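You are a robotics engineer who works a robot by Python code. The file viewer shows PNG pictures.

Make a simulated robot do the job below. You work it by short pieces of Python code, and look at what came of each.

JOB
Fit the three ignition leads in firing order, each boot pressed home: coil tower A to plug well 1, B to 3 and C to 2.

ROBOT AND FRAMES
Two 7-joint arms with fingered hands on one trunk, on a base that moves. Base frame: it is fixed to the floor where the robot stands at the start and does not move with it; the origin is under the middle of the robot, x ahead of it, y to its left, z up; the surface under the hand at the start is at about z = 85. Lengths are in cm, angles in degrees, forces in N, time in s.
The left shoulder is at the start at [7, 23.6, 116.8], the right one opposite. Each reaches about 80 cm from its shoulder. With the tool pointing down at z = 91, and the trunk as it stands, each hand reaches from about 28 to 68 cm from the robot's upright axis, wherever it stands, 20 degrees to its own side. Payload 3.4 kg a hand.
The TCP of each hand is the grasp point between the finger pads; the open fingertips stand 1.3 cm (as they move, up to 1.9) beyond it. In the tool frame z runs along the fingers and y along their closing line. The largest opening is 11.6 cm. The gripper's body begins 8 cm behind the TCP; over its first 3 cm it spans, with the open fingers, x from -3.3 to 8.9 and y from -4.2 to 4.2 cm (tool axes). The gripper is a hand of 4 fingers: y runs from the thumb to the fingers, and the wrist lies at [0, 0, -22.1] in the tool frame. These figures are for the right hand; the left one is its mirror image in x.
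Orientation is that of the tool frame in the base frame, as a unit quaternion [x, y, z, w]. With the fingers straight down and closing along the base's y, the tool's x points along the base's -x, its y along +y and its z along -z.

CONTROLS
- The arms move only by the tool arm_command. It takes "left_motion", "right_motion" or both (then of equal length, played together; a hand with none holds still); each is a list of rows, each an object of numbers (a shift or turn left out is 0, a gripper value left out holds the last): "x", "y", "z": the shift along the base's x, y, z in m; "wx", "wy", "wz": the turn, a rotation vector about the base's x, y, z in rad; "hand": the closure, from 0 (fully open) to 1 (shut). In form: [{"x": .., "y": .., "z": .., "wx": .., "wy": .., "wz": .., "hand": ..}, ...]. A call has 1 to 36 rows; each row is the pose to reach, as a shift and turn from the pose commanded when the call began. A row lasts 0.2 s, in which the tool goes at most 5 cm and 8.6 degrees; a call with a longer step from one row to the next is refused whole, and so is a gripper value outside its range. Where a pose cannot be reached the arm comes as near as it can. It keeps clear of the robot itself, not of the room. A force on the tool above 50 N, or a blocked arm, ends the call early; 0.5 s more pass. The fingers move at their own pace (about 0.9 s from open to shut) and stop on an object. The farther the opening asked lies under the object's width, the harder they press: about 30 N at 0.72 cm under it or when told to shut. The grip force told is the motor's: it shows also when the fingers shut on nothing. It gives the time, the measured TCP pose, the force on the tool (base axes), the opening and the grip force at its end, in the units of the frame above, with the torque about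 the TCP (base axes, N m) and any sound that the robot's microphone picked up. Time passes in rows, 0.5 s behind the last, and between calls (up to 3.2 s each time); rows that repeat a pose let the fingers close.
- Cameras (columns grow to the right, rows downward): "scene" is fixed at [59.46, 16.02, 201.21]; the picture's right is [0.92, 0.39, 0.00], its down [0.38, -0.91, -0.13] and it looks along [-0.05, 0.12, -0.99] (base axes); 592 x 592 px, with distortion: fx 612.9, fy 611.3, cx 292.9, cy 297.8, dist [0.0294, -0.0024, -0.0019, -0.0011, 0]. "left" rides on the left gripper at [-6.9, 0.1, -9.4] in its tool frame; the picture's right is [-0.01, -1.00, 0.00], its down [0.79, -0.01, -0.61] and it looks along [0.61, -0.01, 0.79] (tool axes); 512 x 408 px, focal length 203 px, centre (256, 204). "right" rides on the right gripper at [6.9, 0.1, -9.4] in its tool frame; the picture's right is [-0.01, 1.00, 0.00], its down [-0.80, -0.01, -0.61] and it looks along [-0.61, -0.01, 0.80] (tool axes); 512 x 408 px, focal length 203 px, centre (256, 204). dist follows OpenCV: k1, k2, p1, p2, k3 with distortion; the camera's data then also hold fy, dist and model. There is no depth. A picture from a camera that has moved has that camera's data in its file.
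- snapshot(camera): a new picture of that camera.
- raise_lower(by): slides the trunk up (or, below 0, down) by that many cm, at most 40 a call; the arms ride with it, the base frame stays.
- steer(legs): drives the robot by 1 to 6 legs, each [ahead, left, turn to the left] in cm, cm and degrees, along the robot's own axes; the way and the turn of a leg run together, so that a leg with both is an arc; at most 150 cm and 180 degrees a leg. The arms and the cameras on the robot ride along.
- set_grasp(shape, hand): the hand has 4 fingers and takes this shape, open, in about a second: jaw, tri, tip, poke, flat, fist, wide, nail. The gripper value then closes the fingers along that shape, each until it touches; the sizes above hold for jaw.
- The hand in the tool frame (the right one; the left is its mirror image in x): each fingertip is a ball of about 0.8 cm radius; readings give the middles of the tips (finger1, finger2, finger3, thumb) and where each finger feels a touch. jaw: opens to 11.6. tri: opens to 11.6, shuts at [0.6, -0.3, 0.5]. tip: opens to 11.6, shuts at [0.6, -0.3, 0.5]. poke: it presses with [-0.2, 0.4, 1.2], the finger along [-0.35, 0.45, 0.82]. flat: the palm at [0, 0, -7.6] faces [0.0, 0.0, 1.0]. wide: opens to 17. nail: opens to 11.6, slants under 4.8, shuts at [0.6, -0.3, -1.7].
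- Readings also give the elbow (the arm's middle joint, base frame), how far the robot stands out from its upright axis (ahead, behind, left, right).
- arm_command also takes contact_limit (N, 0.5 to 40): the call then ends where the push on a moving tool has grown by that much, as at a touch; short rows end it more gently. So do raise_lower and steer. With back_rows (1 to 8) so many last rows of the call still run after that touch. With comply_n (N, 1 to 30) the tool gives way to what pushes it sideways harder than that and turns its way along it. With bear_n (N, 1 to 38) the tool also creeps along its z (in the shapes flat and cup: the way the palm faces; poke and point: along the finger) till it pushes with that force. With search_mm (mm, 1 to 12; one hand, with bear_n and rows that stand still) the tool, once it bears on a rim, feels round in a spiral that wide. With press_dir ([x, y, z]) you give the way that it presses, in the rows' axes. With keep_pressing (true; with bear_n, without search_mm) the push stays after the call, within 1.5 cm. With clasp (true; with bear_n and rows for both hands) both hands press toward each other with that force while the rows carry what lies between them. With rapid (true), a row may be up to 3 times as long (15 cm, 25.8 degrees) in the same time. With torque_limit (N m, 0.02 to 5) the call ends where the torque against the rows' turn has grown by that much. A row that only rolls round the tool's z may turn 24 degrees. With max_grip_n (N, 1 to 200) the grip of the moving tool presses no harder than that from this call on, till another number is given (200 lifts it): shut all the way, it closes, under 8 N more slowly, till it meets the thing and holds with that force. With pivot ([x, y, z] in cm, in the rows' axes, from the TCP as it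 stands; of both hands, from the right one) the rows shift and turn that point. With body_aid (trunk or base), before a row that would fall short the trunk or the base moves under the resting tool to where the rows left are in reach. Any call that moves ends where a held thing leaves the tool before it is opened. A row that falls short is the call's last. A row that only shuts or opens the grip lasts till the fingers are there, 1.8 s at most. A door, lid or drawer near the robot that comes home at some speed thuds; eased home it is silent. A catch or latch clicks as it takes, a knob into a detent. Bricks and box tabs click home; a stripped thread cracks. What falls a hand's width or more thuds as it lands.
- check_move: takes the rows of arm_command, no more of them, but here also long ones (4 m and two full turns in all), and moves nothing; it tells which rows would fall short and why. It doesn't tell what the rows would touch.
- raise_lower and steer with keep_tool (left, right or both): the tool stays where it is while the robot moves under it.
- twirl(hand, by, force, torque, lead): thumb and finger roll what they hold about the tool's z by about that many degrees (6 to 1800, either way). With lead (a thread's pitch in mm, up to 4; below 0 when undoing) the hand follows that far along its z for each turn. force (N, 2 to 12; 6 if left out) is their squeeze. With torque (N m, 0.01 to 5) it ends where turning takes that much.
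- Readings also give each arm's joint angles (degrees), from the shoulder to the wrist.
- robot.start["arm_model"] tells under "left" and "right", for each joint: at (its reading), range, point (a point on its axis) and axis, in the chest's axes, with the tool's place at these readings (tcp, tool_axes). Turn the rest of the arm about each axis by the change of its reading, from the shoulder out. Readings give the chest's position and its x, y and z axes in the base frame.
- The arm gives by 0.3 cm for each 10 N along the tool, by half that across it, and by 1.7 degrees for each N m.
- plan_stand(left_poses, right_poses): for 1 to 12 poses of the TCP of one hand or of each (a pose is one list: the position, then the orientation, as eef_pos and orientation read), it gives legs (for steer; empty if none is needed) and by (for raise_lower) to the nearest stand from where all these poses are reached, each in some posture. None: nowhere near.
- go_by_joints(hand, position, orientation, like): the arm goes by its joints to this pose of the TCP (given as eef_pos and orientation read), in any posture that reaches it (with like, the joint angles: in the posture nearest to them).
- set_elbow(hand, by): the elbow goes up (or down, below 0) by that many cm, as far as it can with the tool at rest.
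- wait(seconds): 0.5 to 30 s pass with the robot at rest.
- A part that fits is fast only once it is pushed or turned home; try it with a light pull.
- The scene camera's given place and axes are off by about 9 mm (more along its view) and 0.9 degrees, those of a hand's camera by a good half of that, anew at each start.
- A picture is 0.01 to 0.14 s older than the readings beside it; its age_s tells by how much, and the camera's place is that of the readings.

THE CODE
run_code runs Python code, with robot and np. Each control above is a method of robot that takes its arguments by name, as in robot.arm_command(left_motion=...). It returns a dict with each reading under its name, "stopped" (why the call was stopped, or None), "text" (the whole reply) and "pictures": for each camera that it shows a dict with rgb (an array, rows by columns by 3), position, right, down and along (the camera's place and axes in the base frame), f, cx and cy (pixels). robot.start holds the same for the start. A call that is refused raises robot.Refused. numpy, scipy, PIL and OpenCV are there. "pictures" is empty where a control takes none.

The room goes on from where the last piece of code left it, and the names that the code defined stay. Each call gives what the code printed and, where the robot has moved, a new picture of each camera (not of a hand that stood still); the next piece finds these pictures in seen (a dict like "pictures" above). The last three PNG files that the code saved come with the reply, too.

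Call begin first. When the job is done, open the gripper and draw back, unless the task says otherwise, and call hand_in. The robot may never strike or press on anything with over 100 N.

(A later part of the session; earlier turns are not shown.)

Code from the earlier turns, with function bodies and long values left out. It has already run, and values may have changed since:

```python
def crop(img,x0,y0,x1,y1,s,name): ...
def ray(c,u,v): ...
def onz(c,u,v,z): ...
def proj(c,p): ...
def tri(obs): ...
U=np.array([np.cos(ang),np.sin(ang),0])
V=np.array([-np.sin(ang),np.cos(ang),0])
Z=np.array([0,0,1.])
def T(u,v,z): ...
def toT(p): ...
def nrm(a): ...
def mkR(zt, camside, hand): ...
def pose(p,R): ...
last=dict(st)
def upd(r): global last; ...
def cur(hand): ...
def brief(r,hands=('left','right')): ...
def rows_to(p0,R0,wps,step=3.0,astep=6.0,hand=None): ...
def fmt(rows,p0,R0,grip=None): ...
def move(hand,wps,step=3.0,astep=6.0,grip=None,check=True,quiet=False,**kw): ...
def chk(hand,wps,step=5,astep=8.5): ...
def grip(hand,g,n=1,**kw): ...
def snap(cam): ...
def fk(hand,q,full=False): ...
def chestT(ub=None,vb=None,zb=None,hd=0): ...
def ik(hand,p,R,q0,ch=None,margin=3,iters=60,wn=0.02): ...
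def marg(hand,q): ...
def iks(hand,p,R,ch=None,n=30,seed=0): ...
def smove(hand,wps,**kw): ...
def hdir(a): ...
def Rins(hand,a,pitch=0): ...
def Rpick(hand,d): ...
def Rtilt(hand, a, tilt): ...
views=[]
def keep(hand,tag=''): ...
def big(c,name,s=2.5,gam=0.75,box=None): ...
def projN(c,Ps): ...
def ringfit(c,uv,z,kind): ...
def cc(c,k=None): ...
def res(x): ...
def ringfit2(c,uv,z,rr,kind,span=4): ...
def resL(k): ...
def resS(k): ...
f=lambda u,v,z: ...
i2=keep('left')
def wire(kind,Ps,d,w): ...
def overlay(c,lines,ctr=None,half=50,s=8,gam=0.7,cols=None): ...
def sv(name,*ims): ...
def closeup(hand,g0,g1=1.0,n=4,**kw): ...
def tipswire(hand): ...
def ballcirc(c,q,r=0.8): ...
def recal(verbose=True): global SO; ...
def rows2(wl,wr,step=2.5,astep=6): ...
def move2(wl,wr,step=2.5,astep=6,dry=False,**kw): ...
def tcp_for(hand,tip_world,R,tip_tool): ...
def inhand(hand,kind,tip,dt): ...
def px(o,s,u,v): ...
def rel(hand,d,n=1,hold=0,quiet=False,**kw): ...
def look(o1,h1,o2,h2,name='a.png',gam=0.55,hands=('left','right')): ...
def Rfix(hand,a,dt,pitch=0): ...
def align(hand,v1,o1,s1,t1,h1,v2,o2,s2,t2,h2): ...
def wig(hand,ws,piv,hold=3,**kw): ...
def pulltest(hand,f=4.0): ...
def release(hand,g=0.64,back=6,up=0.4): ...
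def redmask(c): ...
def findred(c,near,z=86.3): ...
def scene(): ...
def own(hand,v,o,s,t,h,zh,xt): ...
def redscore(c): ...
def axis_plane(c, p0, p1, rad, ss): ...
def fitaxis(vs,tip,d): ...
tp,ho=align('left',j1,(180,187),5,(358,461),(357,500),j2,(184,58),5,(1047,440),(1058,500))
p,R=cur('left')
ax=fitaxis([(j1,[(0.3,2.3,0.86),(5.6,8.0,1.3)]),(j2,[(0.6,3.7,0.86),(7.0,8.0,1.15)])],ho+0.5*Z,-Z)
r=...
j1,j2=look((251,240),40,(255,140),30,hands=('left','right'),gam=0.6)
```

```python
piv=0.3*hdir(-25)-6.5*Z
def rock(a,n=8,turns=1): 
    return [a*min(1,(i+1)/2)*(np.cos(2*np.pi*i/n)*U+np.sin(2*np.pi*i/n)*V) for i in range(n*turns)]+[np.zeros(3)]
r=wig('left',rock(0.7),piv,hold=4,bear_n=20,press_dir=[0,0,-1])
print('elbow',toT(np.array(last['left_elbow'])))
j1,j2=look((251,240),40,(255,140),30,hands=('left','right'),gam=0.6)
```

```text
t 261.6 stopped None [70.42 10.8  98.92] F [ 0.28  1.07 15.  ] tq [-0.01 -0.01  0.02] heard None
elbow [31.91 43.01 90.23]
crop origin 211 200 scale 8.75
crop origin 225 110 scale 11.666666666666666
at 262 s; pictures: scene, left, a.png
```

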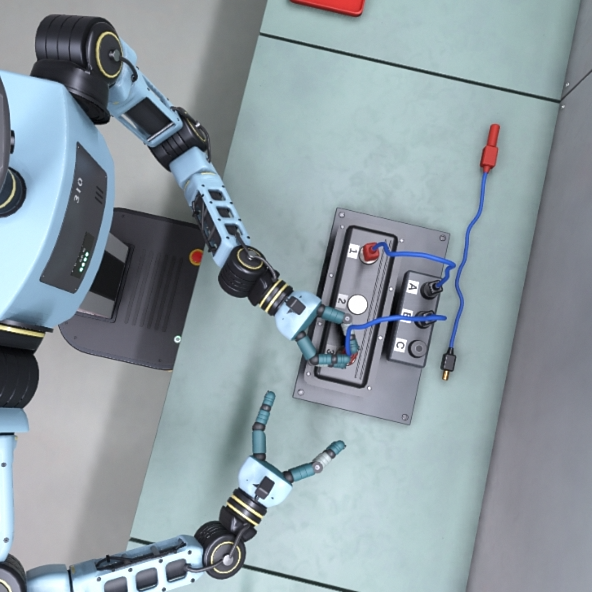

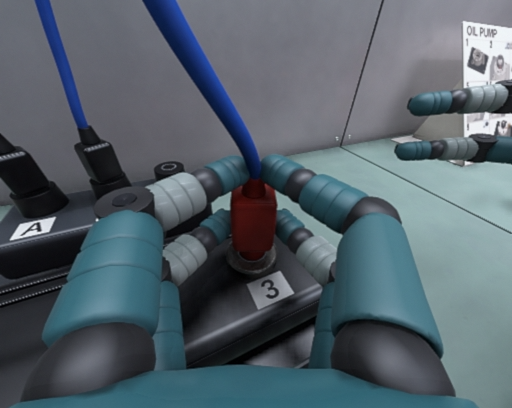

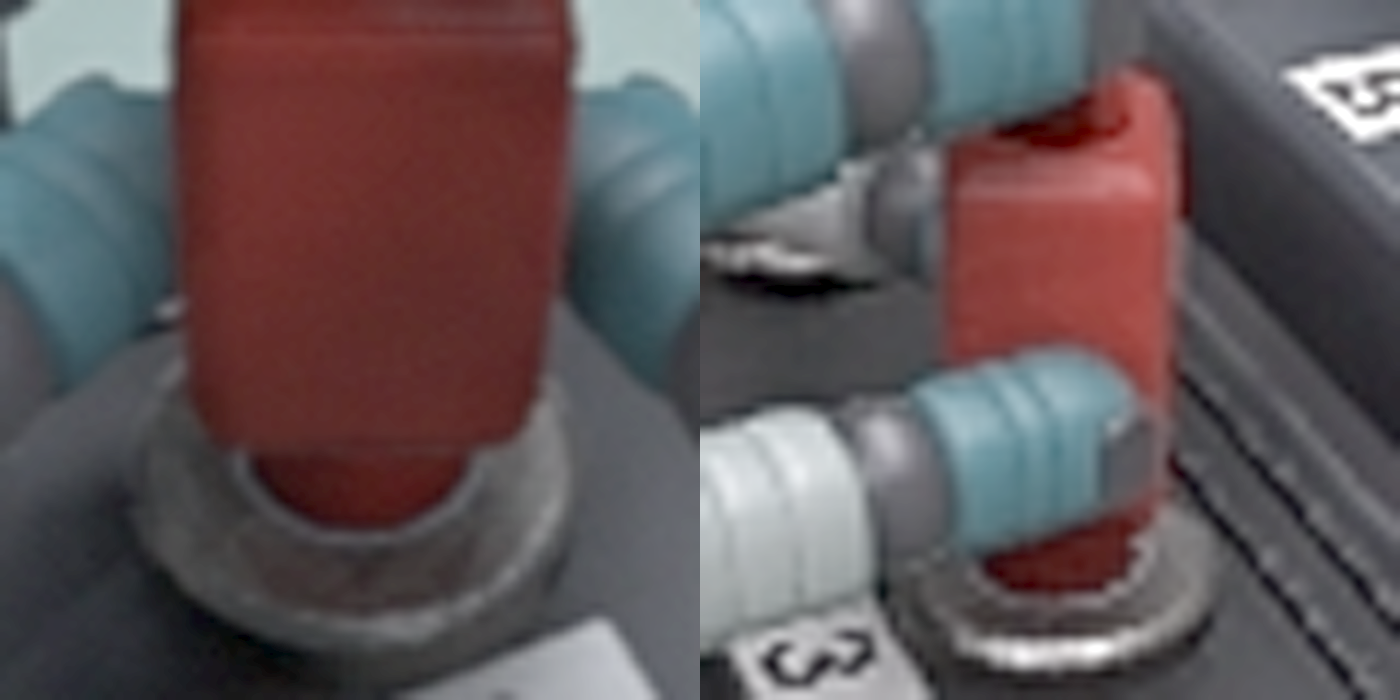

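```python
r=wig('left',rock(0.4),piv,hold=7,bear_n=30,press_dir=[0,0,-1])
j1,j2=look((251,240),40,(255,140),30,hands=('left','right'),gam=0.6)
```

```text
t 265.0 stopped None [70.33 10.88 98.05] F [ 0.94  1.36 28.4 ] tq [-0.08 -0.06  0.03] heard snap
crop origin 211 200 scale 8.75
crop origin 225 110 scale 11.666666666666666
at 265 s; pictures: scene, left, a.png
```

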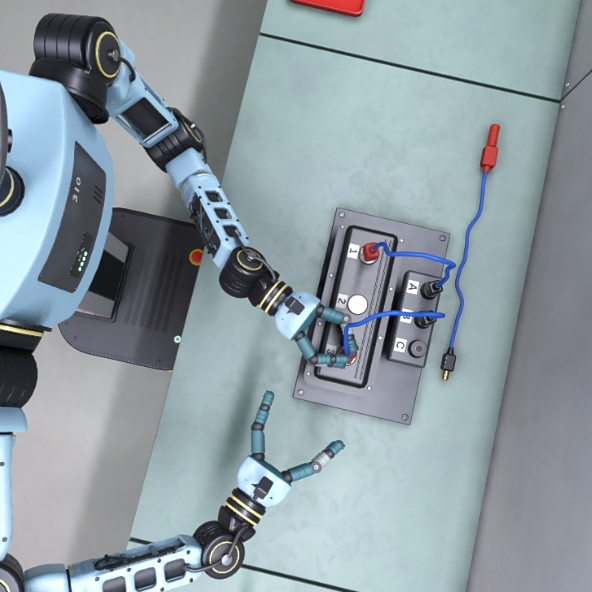

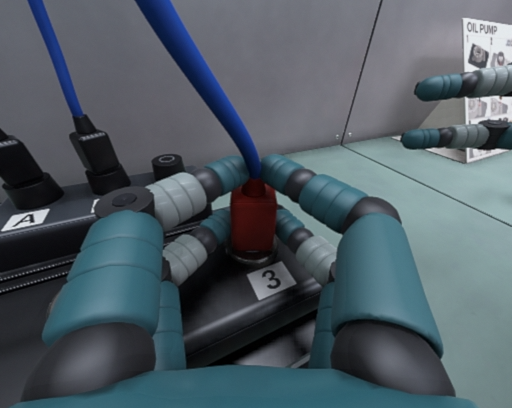

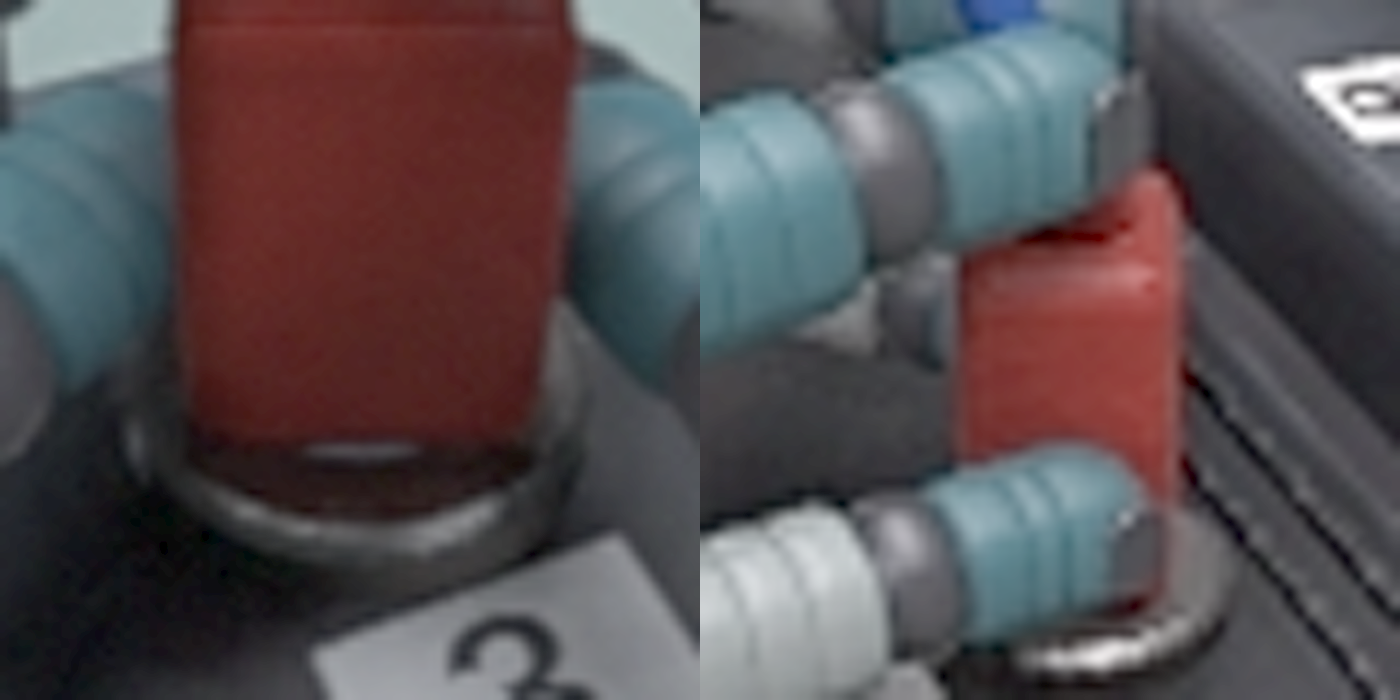

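```python
pulltest('left')
r=release('left',back=7,up=1.0)
a=keep('right');big(views[a],'a.png',4,0.7,(150,0,370,200))
```

```text
z 98.08 F [-0.6, 0.5, 22.4] None
  z 98.22 F [-3.8, 1.5, 11.3] None
  z 98.24 F [-2.0, 0.3, 4.9] None
  z 98.25 F [-1.2, 0.0, 3.6] None
  z 98.27 F [-2.2, -0.1, -1.8] None
  z 98.19 F [-3.4, -0.6, -5.5] None
  back z 98.17 F [-2.3, -0.7, 0.1]
opened 4.07 [0.9, -0.7, 1.0] None
t 274.7 stopped: None
  left T [64.27 13.68 98.88] F [0.4, 0.3, 0.4] tq [0.04, -0.01, 0.01] w 4.07 g 0.0 q [5.7, 10.0, -49.6, 119.6, -40.0, -38.4, 136.1]
   left joints allow a turn about the tool's z of : [360.0, -70.0]
  err [ 0.16 -0.06 -0.18] 0.0
at 275 s; pictures: scene, left, a.png
```

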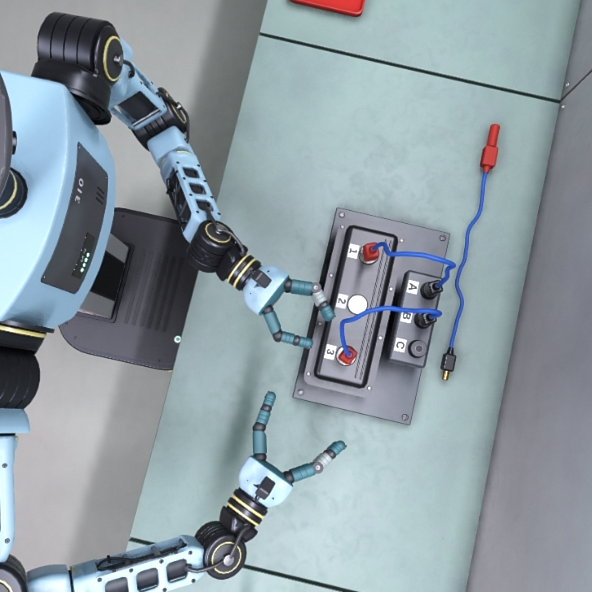

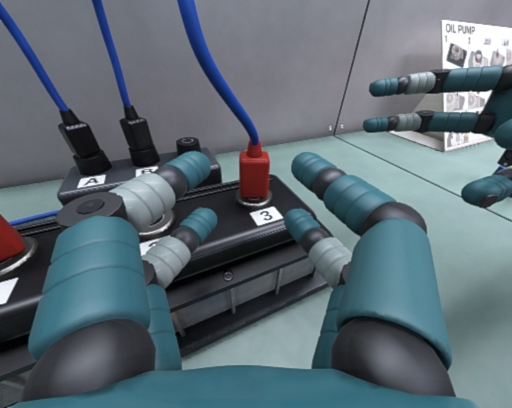

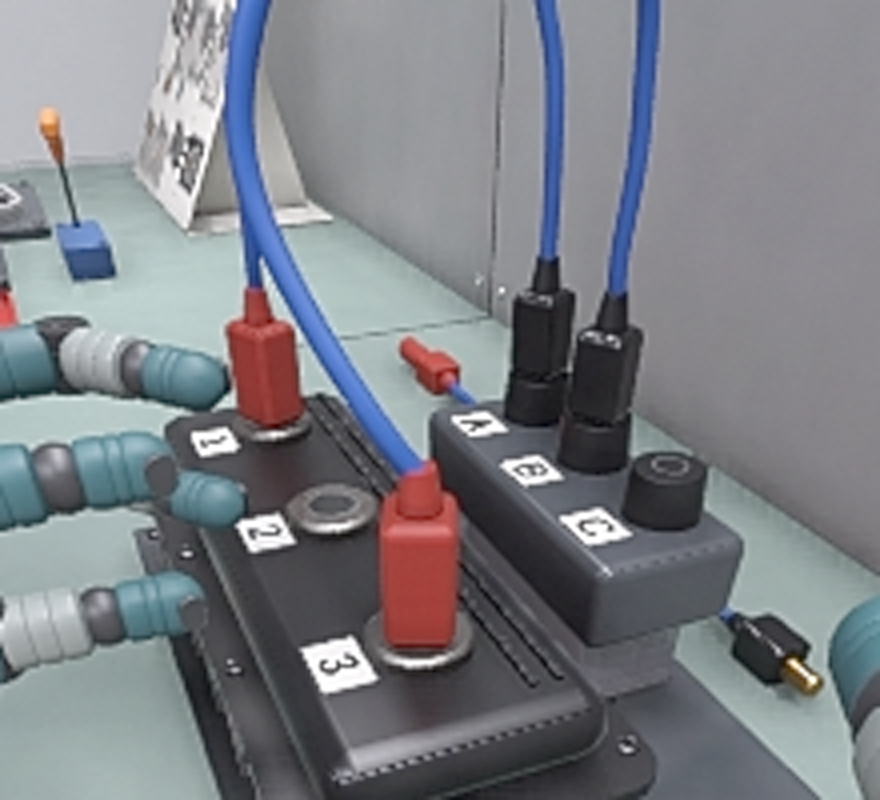

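```python
c=cc(views[i2])
print('screwdriver block',toT(onz(c,180,298,88)),'tray',toT(onz(c,243,225,86)))
r=smove('left',[(T(60,20,103),Rtilt('left',-45,80)),(T(57,34,105),Rtilt('left',-75,50)),(T(56,45,103),Rpick('left',V))],step=3,astep=5)
r=smove('right',[(T(60,-10,104),Rtilt('right',80,50)),(T(54,-17,102),Rpick('right',-V))],step=3,astep=5)
print(toT(np.array(last['left_elbow'])),toT(np.array(last['right_elbow'])),last['robot x, y, heading'])
```

```text
screwdriver block [67.94 98.1  88.  ] tray [52.67 76.6  86.  ]
t 281.0 stopped: None
  left T [ 55.95  45.2  103.13] F [-0.1, -0.1, -0.7] tq [0.03, -0.02, -0.03] w 4.15 g 0.0 q [78.6, 62.9, -59.6, 118.3, 94.9, -110.0, 54.9]
   left joints allow a turn about the tool's z of : [220.0, -110.0]
  err [-0.09  0.19  0.13] 0.38
NOT MOVED: right hand would fall short: row 2, 3, 4, 5, 6, 7, 8, 9, 10 (row 2: joint 3, 7 at its end (1 is at the shoulder); short by 2.0 cm and 6.0 degrees; another posture of the arm reaches the last pose; with body_aid the robot looks for a place from which the rows are in reach)
right fingertips at the last pose, as now bent (base frame): [[62.2, -4.7, 101.6], [62.9, -8.4, 101.7], [49.9, -10.6, 101.6], [49.2, -7.0, 101.5]]
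[ 36.81  66.71 114.46] [ 30.03 -30.35 116.8 ] [11.81, 22.15, 10.2]
at 281 s; pictures: scene, left
```

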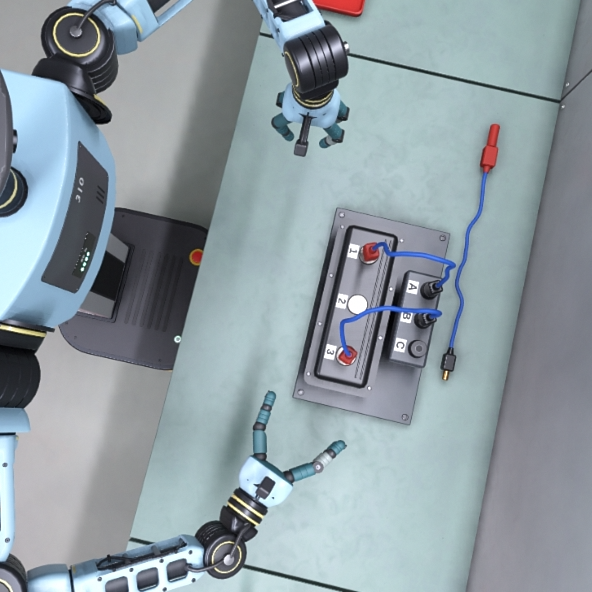

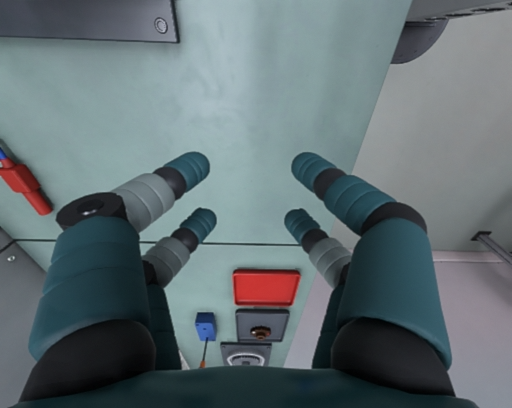

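```python
r=smove('right',[(T(60,-8,104),None),(T(55,-14,110),None)],step=2.5,grip=0.55)
if r:
    R=Rpick('right',-V)
    r=upd(robot.go_by_joints(hand='right',position=list(map(float,T(53,-17,104))),orientation=list(map(float,R.as_quat())),like=[85,85,-80,115,95,-95,30]))
    brief(r,('right',));print(toT(np.array(last['right_elbow'])))
```

```text
t 283.3 stopped: None
  right T [ 55.04 -13.71 110.13] F [0.2, 0.1, 1.0] tq [-0.01, 0.01, 0.04] w 5.18 g 0.0 q [68.8, 109.3, -78.7, 107.5, -2.7, 67.7, 172.6]
   right joints allow a turn about the tool's z of : [0.0, -360.0]
  err [-0.01  0.29  0.13] 0.19
t 286.6 stopped: None
  right T [ 53.01 -16.88 103.97] F [0.1, 0.9, 0.3] tq [0.02, 0.01, -0.02] w 5.29 g 0.0 q [73.4, 86.0, -55.2, 119.0, 97.7, -106.3, 33.9]
[ 27.12 -30.79 117.12]
at 287 s; pictures: scene, right
```

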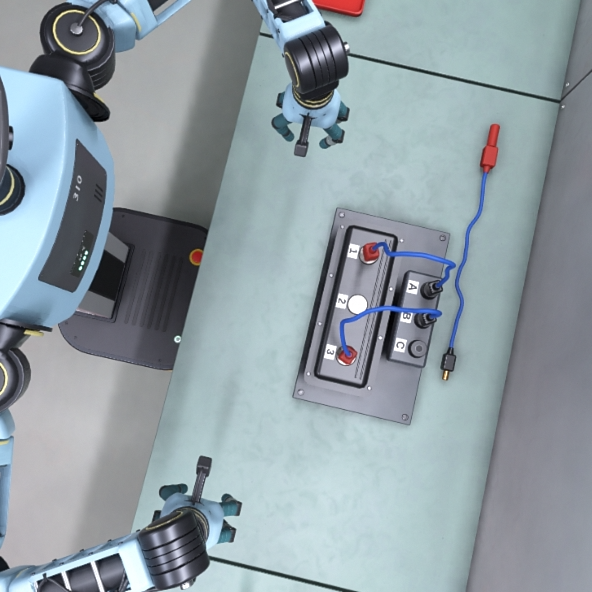

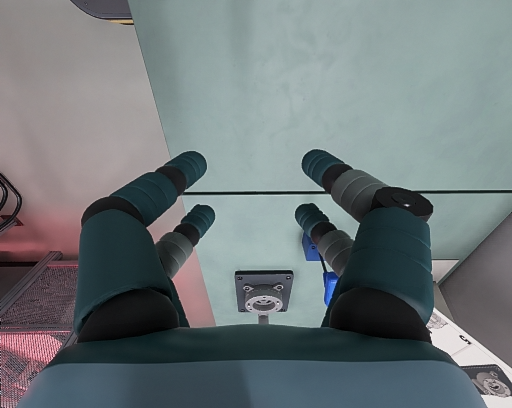

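```python
r=upd(robot.steer(legs=[[13,8,0]],contact_limit=15))
brief(r);print(r['robot x, y, heading'],toT(np.array(r['chest position'])))
sc=scene();m0,d,s0,s1=findred(sc,T(90,55,86))
if d@V<0:d=-d;s0,s1=-s1,-s0
Ps=m0+d*((s0+s1)/2+4.8-4.5);Ps[2]=86.05
print('shoulder',toT(Ps),np.degrees(np.arctan2(d@V,d@U)))
Rp=Rpick('left',d);pg=Ps-3.6*d
w=[(pg+12*Z-6*U,Rp),(pg+4.5*Z,Rp)]
print(chk('left',w+[(pg,Rp)]))
```

```text
t 290.3 stopped: None
  left T [ 68.88  53.32 103.11] F [0.1, -0.7, 0.1] tq [-0.01, 0.01, 0.03] w 4.15 g 0.0 q [74.9, 62.5, -57.0, 118.7, 93.1, -110.2, 54.8]
  right T [ 65.93  -8.81 104.13] F [-1.6, 0.5, -0.1] tq [0.03, -0.01, 0.02] w 5.29 g 0.0 q [73.4, 85.9, -55.2, 118.9, 97.7, -106.4, 34.0]
[23.13, 32.49, 10.1] [ 28.5   27.95 116.91]
shoulder [89.89 56.46 86.05] 89.7577521275434
every row is in reach
left fingertips at the last pose, as now bent (base frame): [[82.7, 65.9, 85.5], [82.1, 69.6, 85.5], [76.4, 68.6, 85.5], [77.0, 64.9, 85.5]]
at 290 s; pictures: scene, right, left
```

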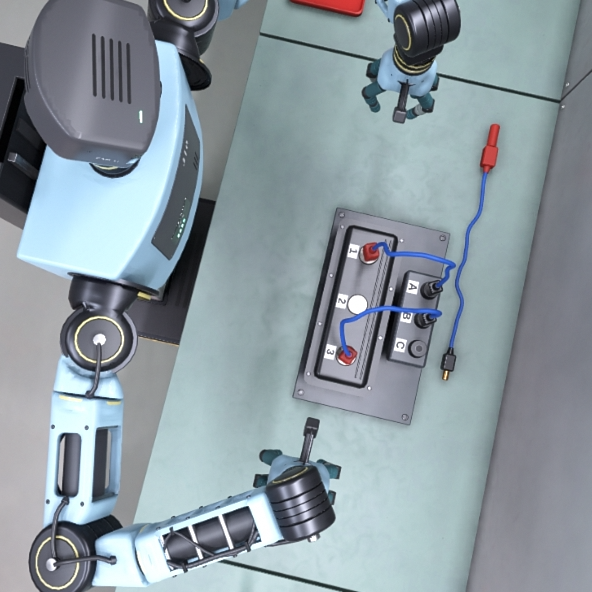

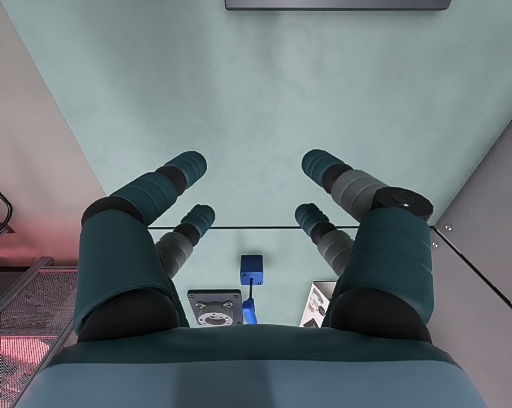

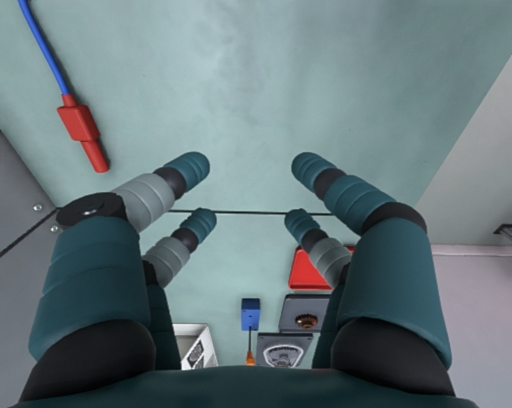

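```python
r=smove('left',w,grip=0.6,step=2.5)
a=keep('left');print(toT(np.array(last['left_elbow'])))
side=np.cross(d,Z)
sv('a.png',overlay(views[a],wire('red',Ps,d,side),half=70,s=6))
```

```text
t 293.1 stopped: None
  left T [89.66 52.87 90.58] F [0.9, -0.8, 0.0] tq [-0.01, 0.01, 0.01] w 4.5 g 0.1 q [77.0, 26.7, -70.4, 51.4, 72.4, -92.9, 21.8]
   left joints allow a turn about the tool's z of : [190.0, -150.0]
  err [-0.21 -0.03  0.03] 0.23
[ 60.08  61.67 111.73]
crop origin 179 124 scale 6
at 293 s; pictures: scene, left, a.png
```

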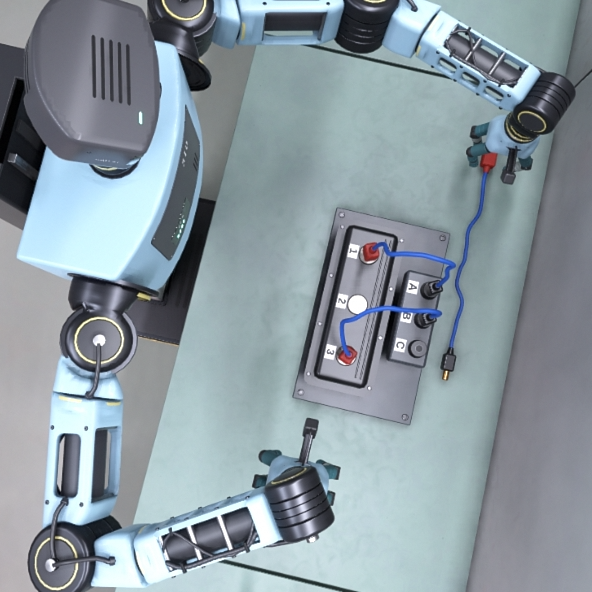

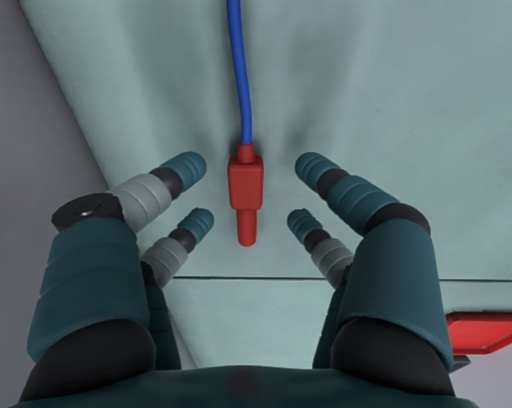

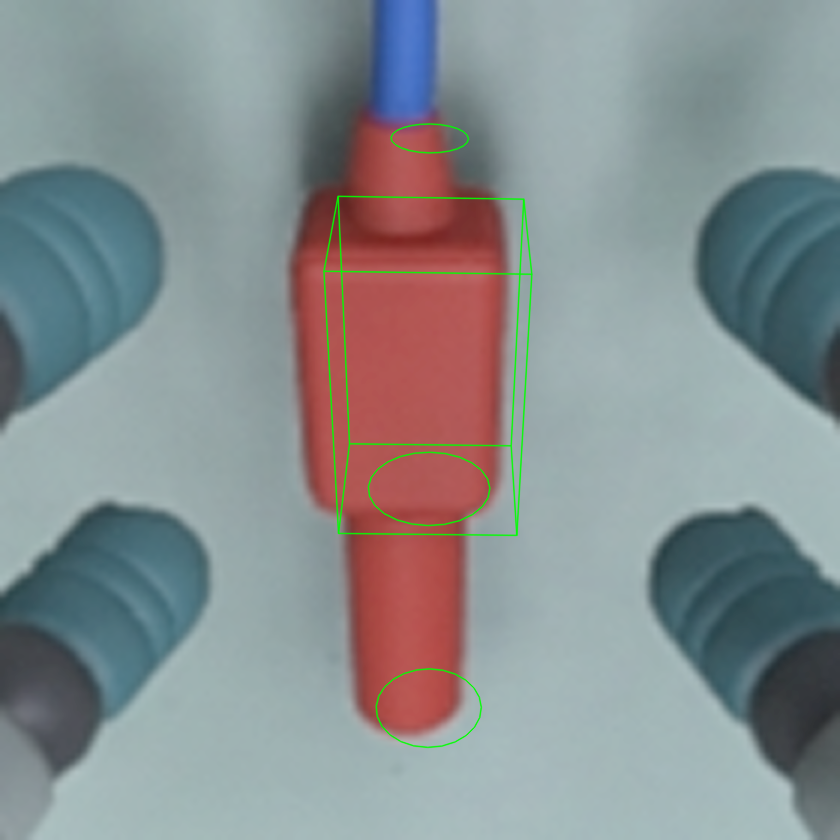

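```python
Ps=Ps+0.3*side-0.3*d;pg=Ps-3.6*d;pg[2]=86.47
r=smove('left',[(pg+2.5*Z,Rp)],grip=0.66)
r=smove('left',[(pg,Rp)],step=0.7,contact_limit=6)
e=pg-cur('left')[0]
if np.linalg.norm(e)>0.22: r=rel('left',e*0.7)
a=keep('left')
W=wire('red',Ps,d,side)
sv('a.png',overlay(views[a],W,half=70,s=5))
```

```text
t 294.0 stopped: None
  left T [90.19 52.58 88.82] F [-0.6, -1.4, 0.2] tq [0.05, 0.0, 0.0] w 3.73 g 0.2 q [76.1, 24.5, -70.8, 47.4, 71.6, -90.8, 19.7]
   left joints allow a turn about the tool's z of : [190.0, -150.0]
  err [ 0.01  0.02 -0.15] 0.31
t 295.5 stopped: None
  left T [90.23 52.59 86.47] F [-0.2, 0.8, 0.6] tq [0.02, 0.0, 0.0] w 3.78 g 0.1 q [74.0, 23.5, -70.9, 45.4, 70.7, -88.4, 19.3]
   left joints allow a turn about the tool's z of : [190.0, -150.0]
  err [0.05 0.04 0.  ] 0.23
crop origin 183 155 scale 5
at 295 s; pictures: scene, left, a.png
```

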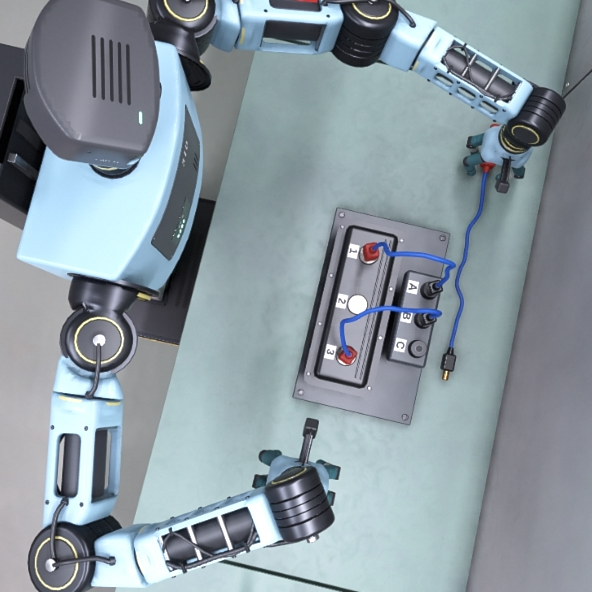

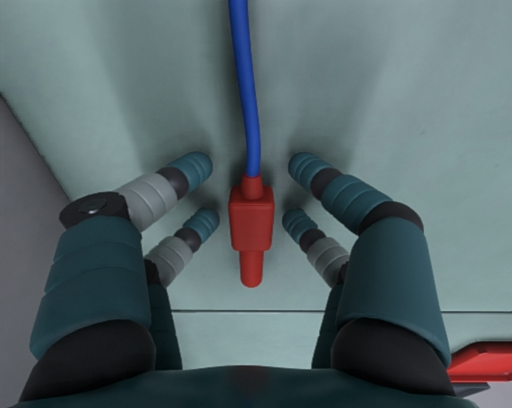

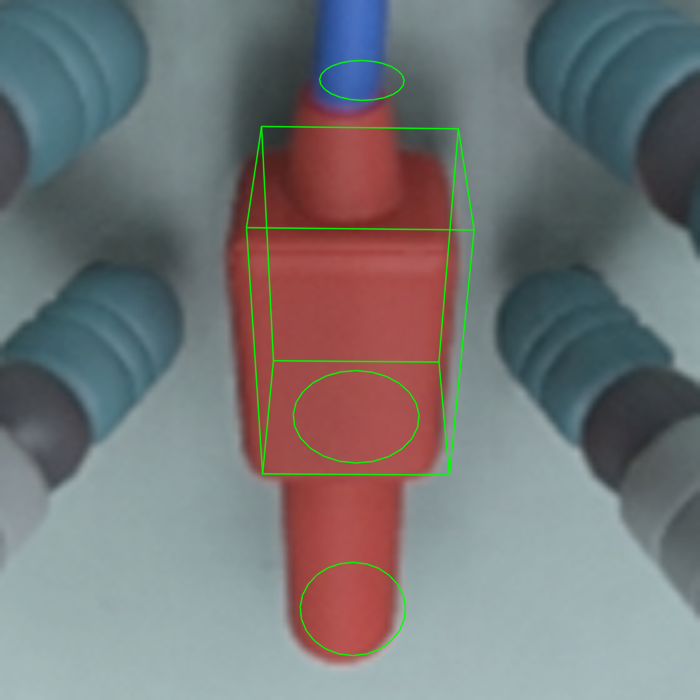

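```python
r=closeup('left',0.66)
r=smove('left',[(T(90,52.6,89),None),(T(90,58,98),Rtilt('left',-88,15)),(T(89.5,63,107),Rtilt('left',-75,35))],step=1.2,astep=3)
print(toT(np.array(last['left_elbow'])))
```

```text
t 297.2 stopped: None
  left T [90.24 52.57 86.46] F [0.0, -0.2, -0.5] tq [0.05, 0.01, -0.07] w 2.1 g 30.2 q [74.0, 23.5, -70.9, 45.4, 70.7, -88.4, 19.3]
   left_mean force : [0.32, 0.06, 0.19]
   left_touch : [[-1.39, 0.27, 0.18], [1.93, 1.14, 0.39], [1.93, -1.39, 0.38], [-1.56, -0.52, 0.22]]
   right_mean force : [-0.05, -0.15, 0.05]
   left joints allow a turn about the tool's z of : [190.0, -150.0]
[[-1.9, 0.87, 0.03], [1.9, 1.7, 0.32], [1.91, -1.89, 0.36], [-1.87, -1.11, 0.06]]
t 302.1 stopped: None
  left T [ 89.6   63.07 107.  ] F [0.3, -0.2, -0.1] tq [0.05, 0.04, 0.02] w 2.08 g 29.5 q [87.6, 38.5, -50.9, 33.1, 92.3, -102.8, 12.9]
   left_touch : [[-1.48, 0.34, 0.13], [1.9, 1.18, 0.26], [1.72, -1.41, 0.44], [-1.53, -0.59, 0.29]]
   left joints allow a turn about the tool's z of : [180.0, -160.0]
  err [0.08 0.08 0.  ] 0.33
[ 57.8   67.07 117.45]
at 302 s; pictures: scene, left
```

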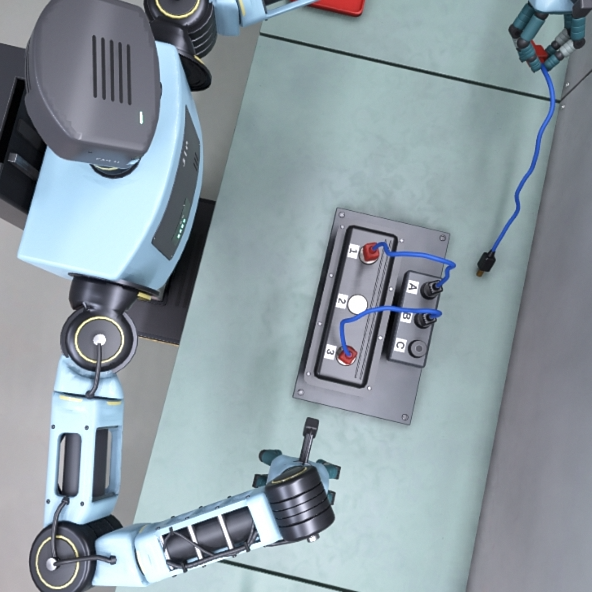

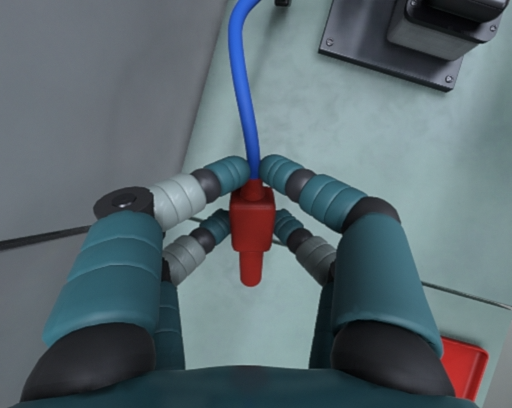

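```python
r=smove('left',[(T(86,68,114),Rtilt('left',-75,45)),(T(78,68,124),Rtilt('left',-75,55))],step=1.0,astep=3)
print(toT(np.array(last['left_elbow'])))
```

```text
t 307.3 stopped: None
  left T [ 77.86  68.01 123.98] F [-0.3, -0.8, -0.8] tq [0.07, 0.01, 0.02] w 2.1 g 30.4 q [89.5, 58.5, -36.0, 51.4, 114.6, -115.7, 30.3]
   left_touch : [[-1.49, 0.33, 0.14], [1.92, 1.23, 0.28], [1.91, -1.39, 0.38], [-1.42, -0.55, 0.29]]
   left joints allow a turn about the tool's z of : [200.0, -140.0]
  err [-0.14 -0.01 -0.02] 0.41
[ 50.66  74.08 119.38]
at 308 s; pictures: scene, left
```

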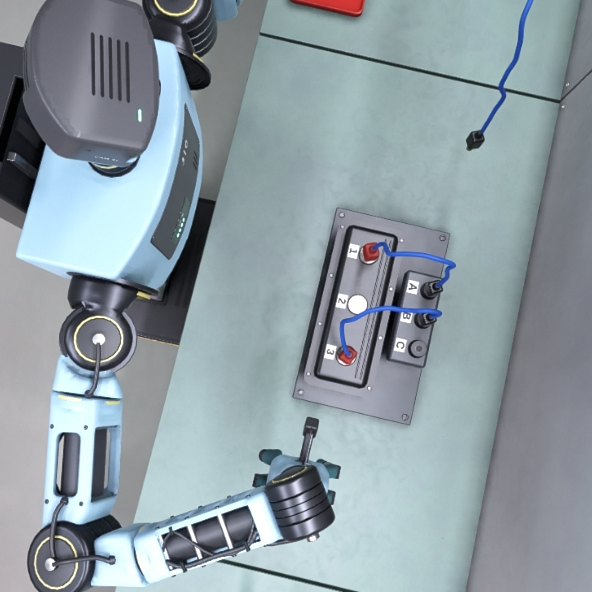

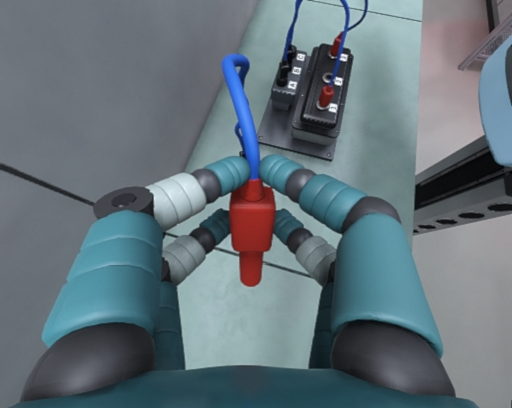

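```python
a=keep('left');sc=scene()
print('black',toT(tri([(cc(sc),475,140),(cc(views[a]),243,155)])[0]))
r=smove('left',[(T(76,66,126),Rtilt('left',-80,68))],step=1.0,astep=3)
r=upd(robot.steer(legs=[[-12,0,0]],contact_limit=15))
brief(r);print(r['robot x, y, heading'],toT(np.array(r['chest position'])))
```

```text
black [84.21 51.02 99.54]
t 314.7 stopped: None
  left T [ 76.06  66.11 126.3 ] F [0.2, -0.2, -1.0] tq [0.06, 0.06, 0.05] w 2.08 g 30.0 q [80.9, 61.3, -30.0, 56.6, 129.4, -111.6, 33.1]
   left_touch : [[-1.51, 0.32, 0.16], [1.88, 1.26, 0.29], [1.89, -1.41, 0.42], [-1.51, -0.61, 0.32]]
   left joints allow a turn about the tool's z of : [200.0, -140.0]
  err [0.04 0.12 0.3 ] 0.25
t 317.8 stopped: None
  left T [ 64.01  65.87 126.17] F [-0.4, 0.8, -0.5] tq [0.05, 0.02, 0.02] w 2.08 g 30.0 q [80.9, 61.2, -30.1, 56.5, 129.4, -111.6, 33.1]
  right T [ 53.91  -8.87 104.05] F [-1.2, 0.4, 0.0] tq [0.0, 0.03, 0.03] w 5.29 g 0.1 q [73.0, 86.0, -55.5, 119.0, 97.4, -105.8, 33.9]
   left_touch : [[-1.43, 0.3, 0.07], [1.84, 1.18, 0.38], [1.86, -1.43, 0.46], [-1.5, -0.58, 0.32]]
[11.16, 30.3, 10.1] [ 16.32  27.92 117.33]
at 318 s; pictures: scene, right, left
```

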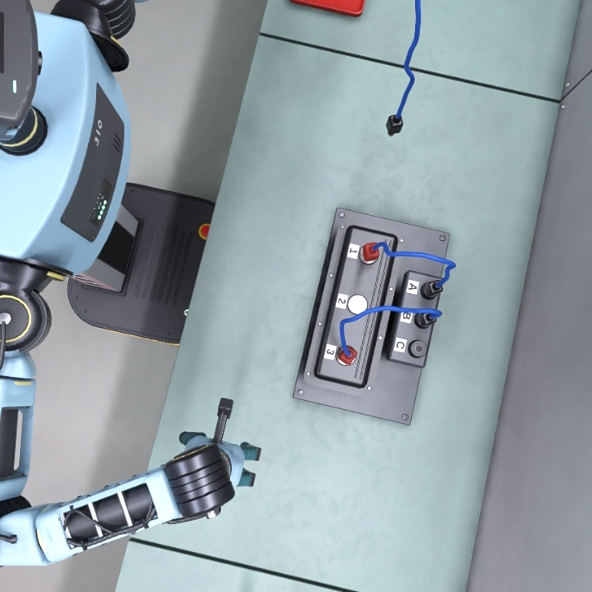

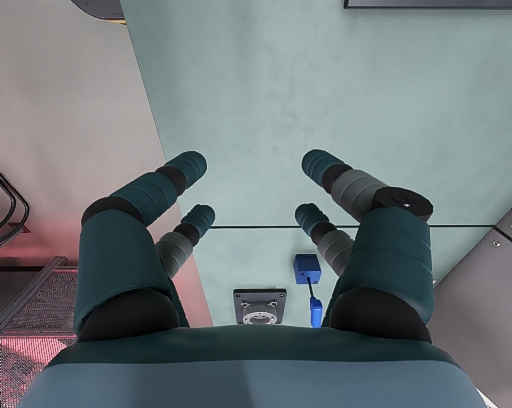

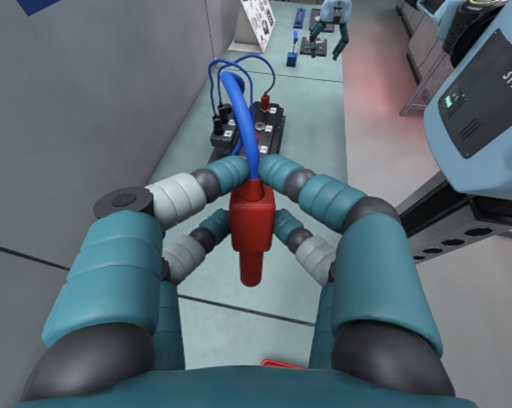

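```python
r=smove('left',[(T(52,64,122),Rtilt('left',-90,65)),(T(51,50,119),Rtilt('left',-90,60))],step=1.2,astep=3)
if r:
    r=upd(robot.steer(legs=[[0,-8.5,0]],contact_limit=15))
    brief(r);print(r['robot x, y, heading'],toT(np.array(r['chest position'])))
```

```text
t 324.7 stopped: None
  left T [ 50.98  50.11 119.  ] F [0.2, -0.3, -0.3] tq [0.03, 0.03, -0.01] w 2.08 g 29.8 q [47.5, 95.2, -24.9, 116.6, 156.5, -78.8, 28.9]
   left_touch : [[-1.47, 0.26, 0.08], [1.99, 1.2, 0.26], [1.89, -1.45, 0.46], [-1.49, -0.6, 0.14]]
   left joints allow a turn about the tool's z of : [200.0, -150.0]
  err [-0.04  0.1   0.  ] 0.24
t 327.4 stopped: None
  left T [ 51.06  41.52 119.18] F [-0.2, -0.2, 0.1] tq [0.02, 0.02, 0.01] w 2.08 g 29.9 q [47.5, 95.2, -24.9, 116.5, 156.5, -78.8, 28.9]
  right T [ 53.99 -17.45 104.05] F [0.0, 0.6, 0.0] tq [0.02, -0.01, 0.0] w 5.29 g 0.0 q [73.0, 86.0, -55.5, 119.0, 97.4, -105.8, 33.9]
   left_touch : [[-1.43, 0.33, 0.22], [1.94, 1.13, 0.28], [1.85, -1.37, 0.41], [-1.51, -0.63, 0.2]]
[12.72, 21.81, 9.6] [ 16.39  19.46 117.22]
at 328 s; pictures: scene, right, left
```

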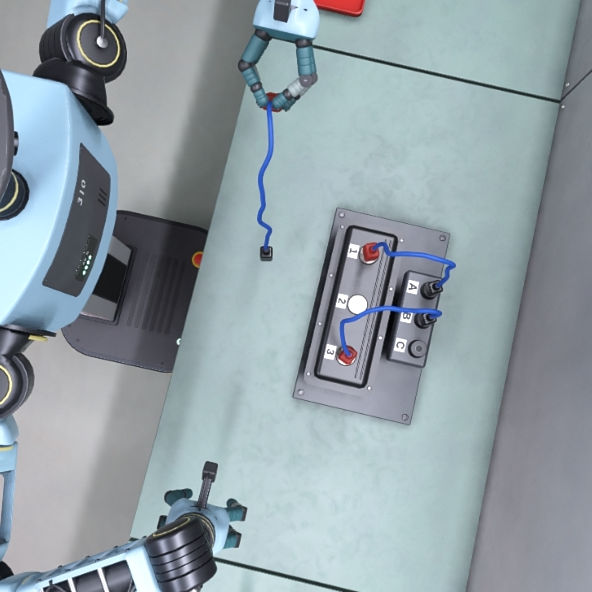

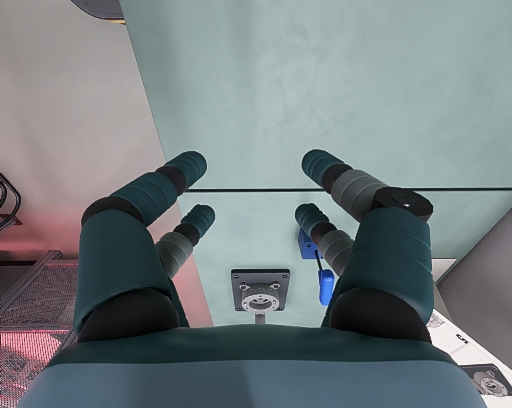

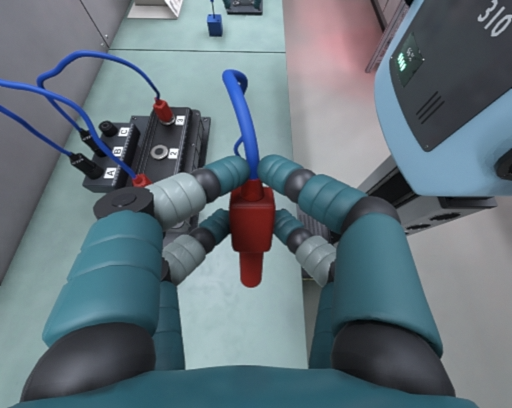

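```python
r=smove('right',[(T(54,-25,106),None)])
r=smove('left',[(T(52,6,117),Rtilt('left',-90,50))],step=1.2,astep=3)
sc=scene();big(sc,'a.png',1.5,1)
if r:
    r=smove('left',[(T(52,7,112),Rtilt('left',-90,45)),(T(52,14,104),Rtilt('left',-90,30)),(T(52,24,96),Rtilt('left',-90,15)),(T(52,30,94),Rtilt('left',-90,10))],step=0.9,astep=3)
```

```text
t 332.3 stopped: None
  right T [ 53.79 -25.02 105.8 ] F [0.3, 0.5, 0.1] tq [0.0, 0.0, -0.03] w 5.29 g 0.2 q [72.8, 91.5, -53.7, 108.9, 96.7, -107.7, 18.7]
   left_touch : [[-1.5, 0.25, 0.11], [1.87, 1.28, 0.35], [1.88, -1.37, 0.39], [-1.43, -0.55, 0.19]]
   right joints allow a turn about the tool's z of : [150.0, -190.0]
  err [-0.2  -0.06 -0.2 ] 0.11
t 340.1 stopped: None
  left T [ 52.12   5.97 116.99] F [-1.0, 0.4, -0.8] tq [0.06, 0.01, -0.01] w 2.08 g 29.9 q [86.9, 19.9, -61.0, 110.8, 95.8, -67.3, 91.6]
   left_touch : [[-1.56, 0.35, 0.15], [1.92, 1.17, 0.21], [1.86, -1.38, 0.38], [-1.5, -0.47, 0.14]]
   left joints allow a turn about the tool's z of : [260.0, -80.0]
  err [ 0.12 -0.01 -0.01] 0.3
t 350.4 stopped: None
  left T [52.11 29.99 94.18] F [0.3, 0.1, -0.2] tq [0.01, 0.0, 0.01] w 2.05 g 29.1 q [77.4, 51.3, -79.7, 128.8, 86.7, -85.6, 76.1]
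   left_touch : [[-1.52, 0.33, 0.2], [1.96, 1.2, 0.31], [1.95, -1.41, 0.43], [-1.51, -0.52, 0.17]]
   left joints allow a turn about the tool's z of : [240.0, -90.0]
  err [0.11 0.01 0.18] 0.29
at 350 s; pictures: scene, right, left, a.png
```

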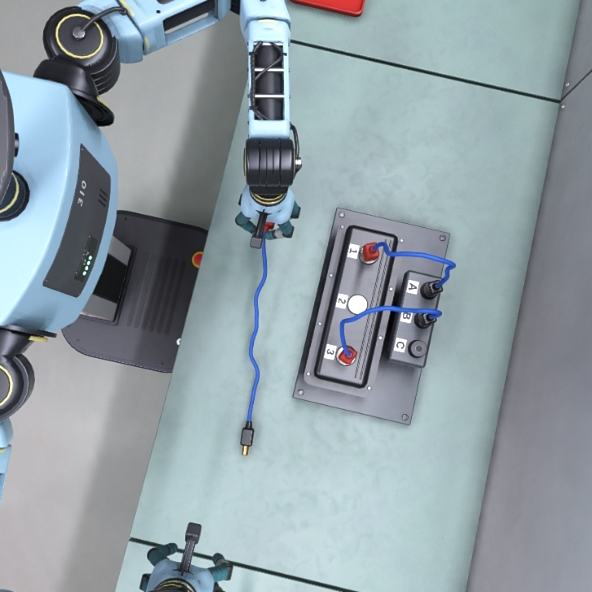

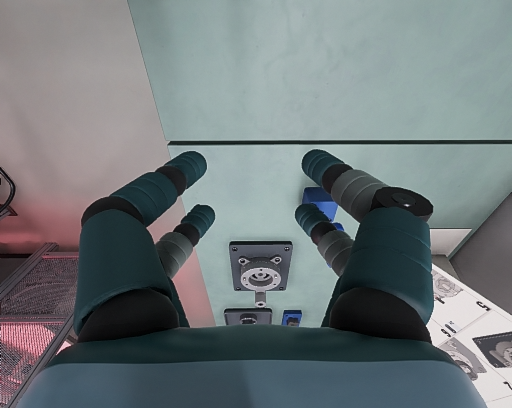

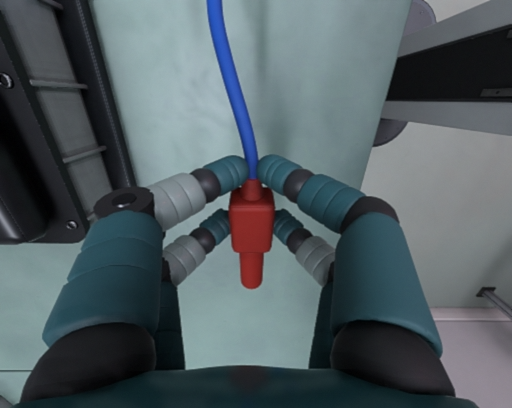

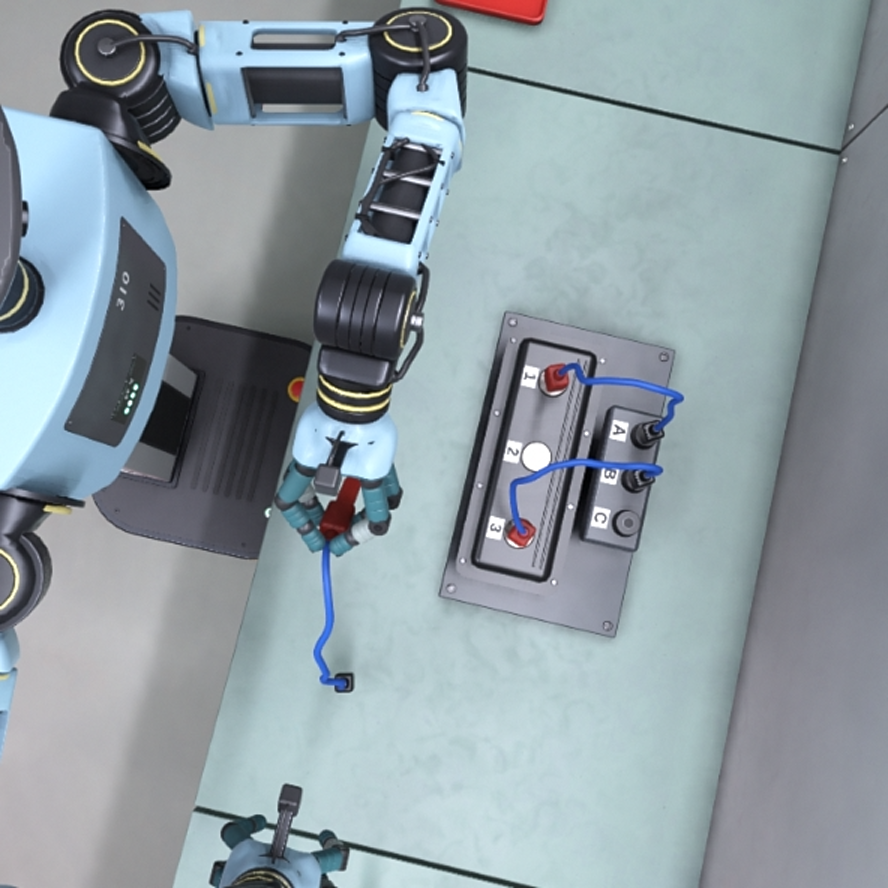

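```python
sc=scene();big(sc,'b.png',10,0.9,(225,405,275,465))
pt=onz(cc(sc),245.2,455,86);pr=onz(cc(sc),248.5,422,86)
d=nrm(pt-pr);Ps=pt-1.87*d;print(toT(Ps),np.degrees(np.arctan2(d@V,d@U)),np.linalg.norm(pt-pr))
Rp=Rpick('right',d);pg=Ps-3.5*d
r=smove('right',[(pg+12*Z,Rp),(pg+4.5*Z,Rp)],grip=0.6)
a=keep('right');side=np.cross(d,Z)
sv('a.png',overlay(views[a],wire('blk',Ps,d,side),half=60,s=7))
```

```text
[57.09 -9.04 86.  ] -82.3051911838307 5.931958614958116
t 353.2 stopped: None
  right T [56.71 -5.43 90.67] F [0.4, -0.2, 0.3] tq [0.02, 0.03, 0.0] w 4.63 g 0.0 q [62.0, 65.9, -67.2, 121.7, 78.6, -93.1, 45.6]
   left_touch : [[-1.45, 0.47, 0.25], [1.88, 1.28, 0.25], [1.9, -1.43, 0.42], [-1.48, -0.51, 0.32]]
   right joints allow a turn about the tool's z of : [130.0, -210.0]
  err [0.06 0.16 0.17] 0.36
crop origin 193 128 scale 7
at 353 s; pictures: scene, right, b.png, a.png
```

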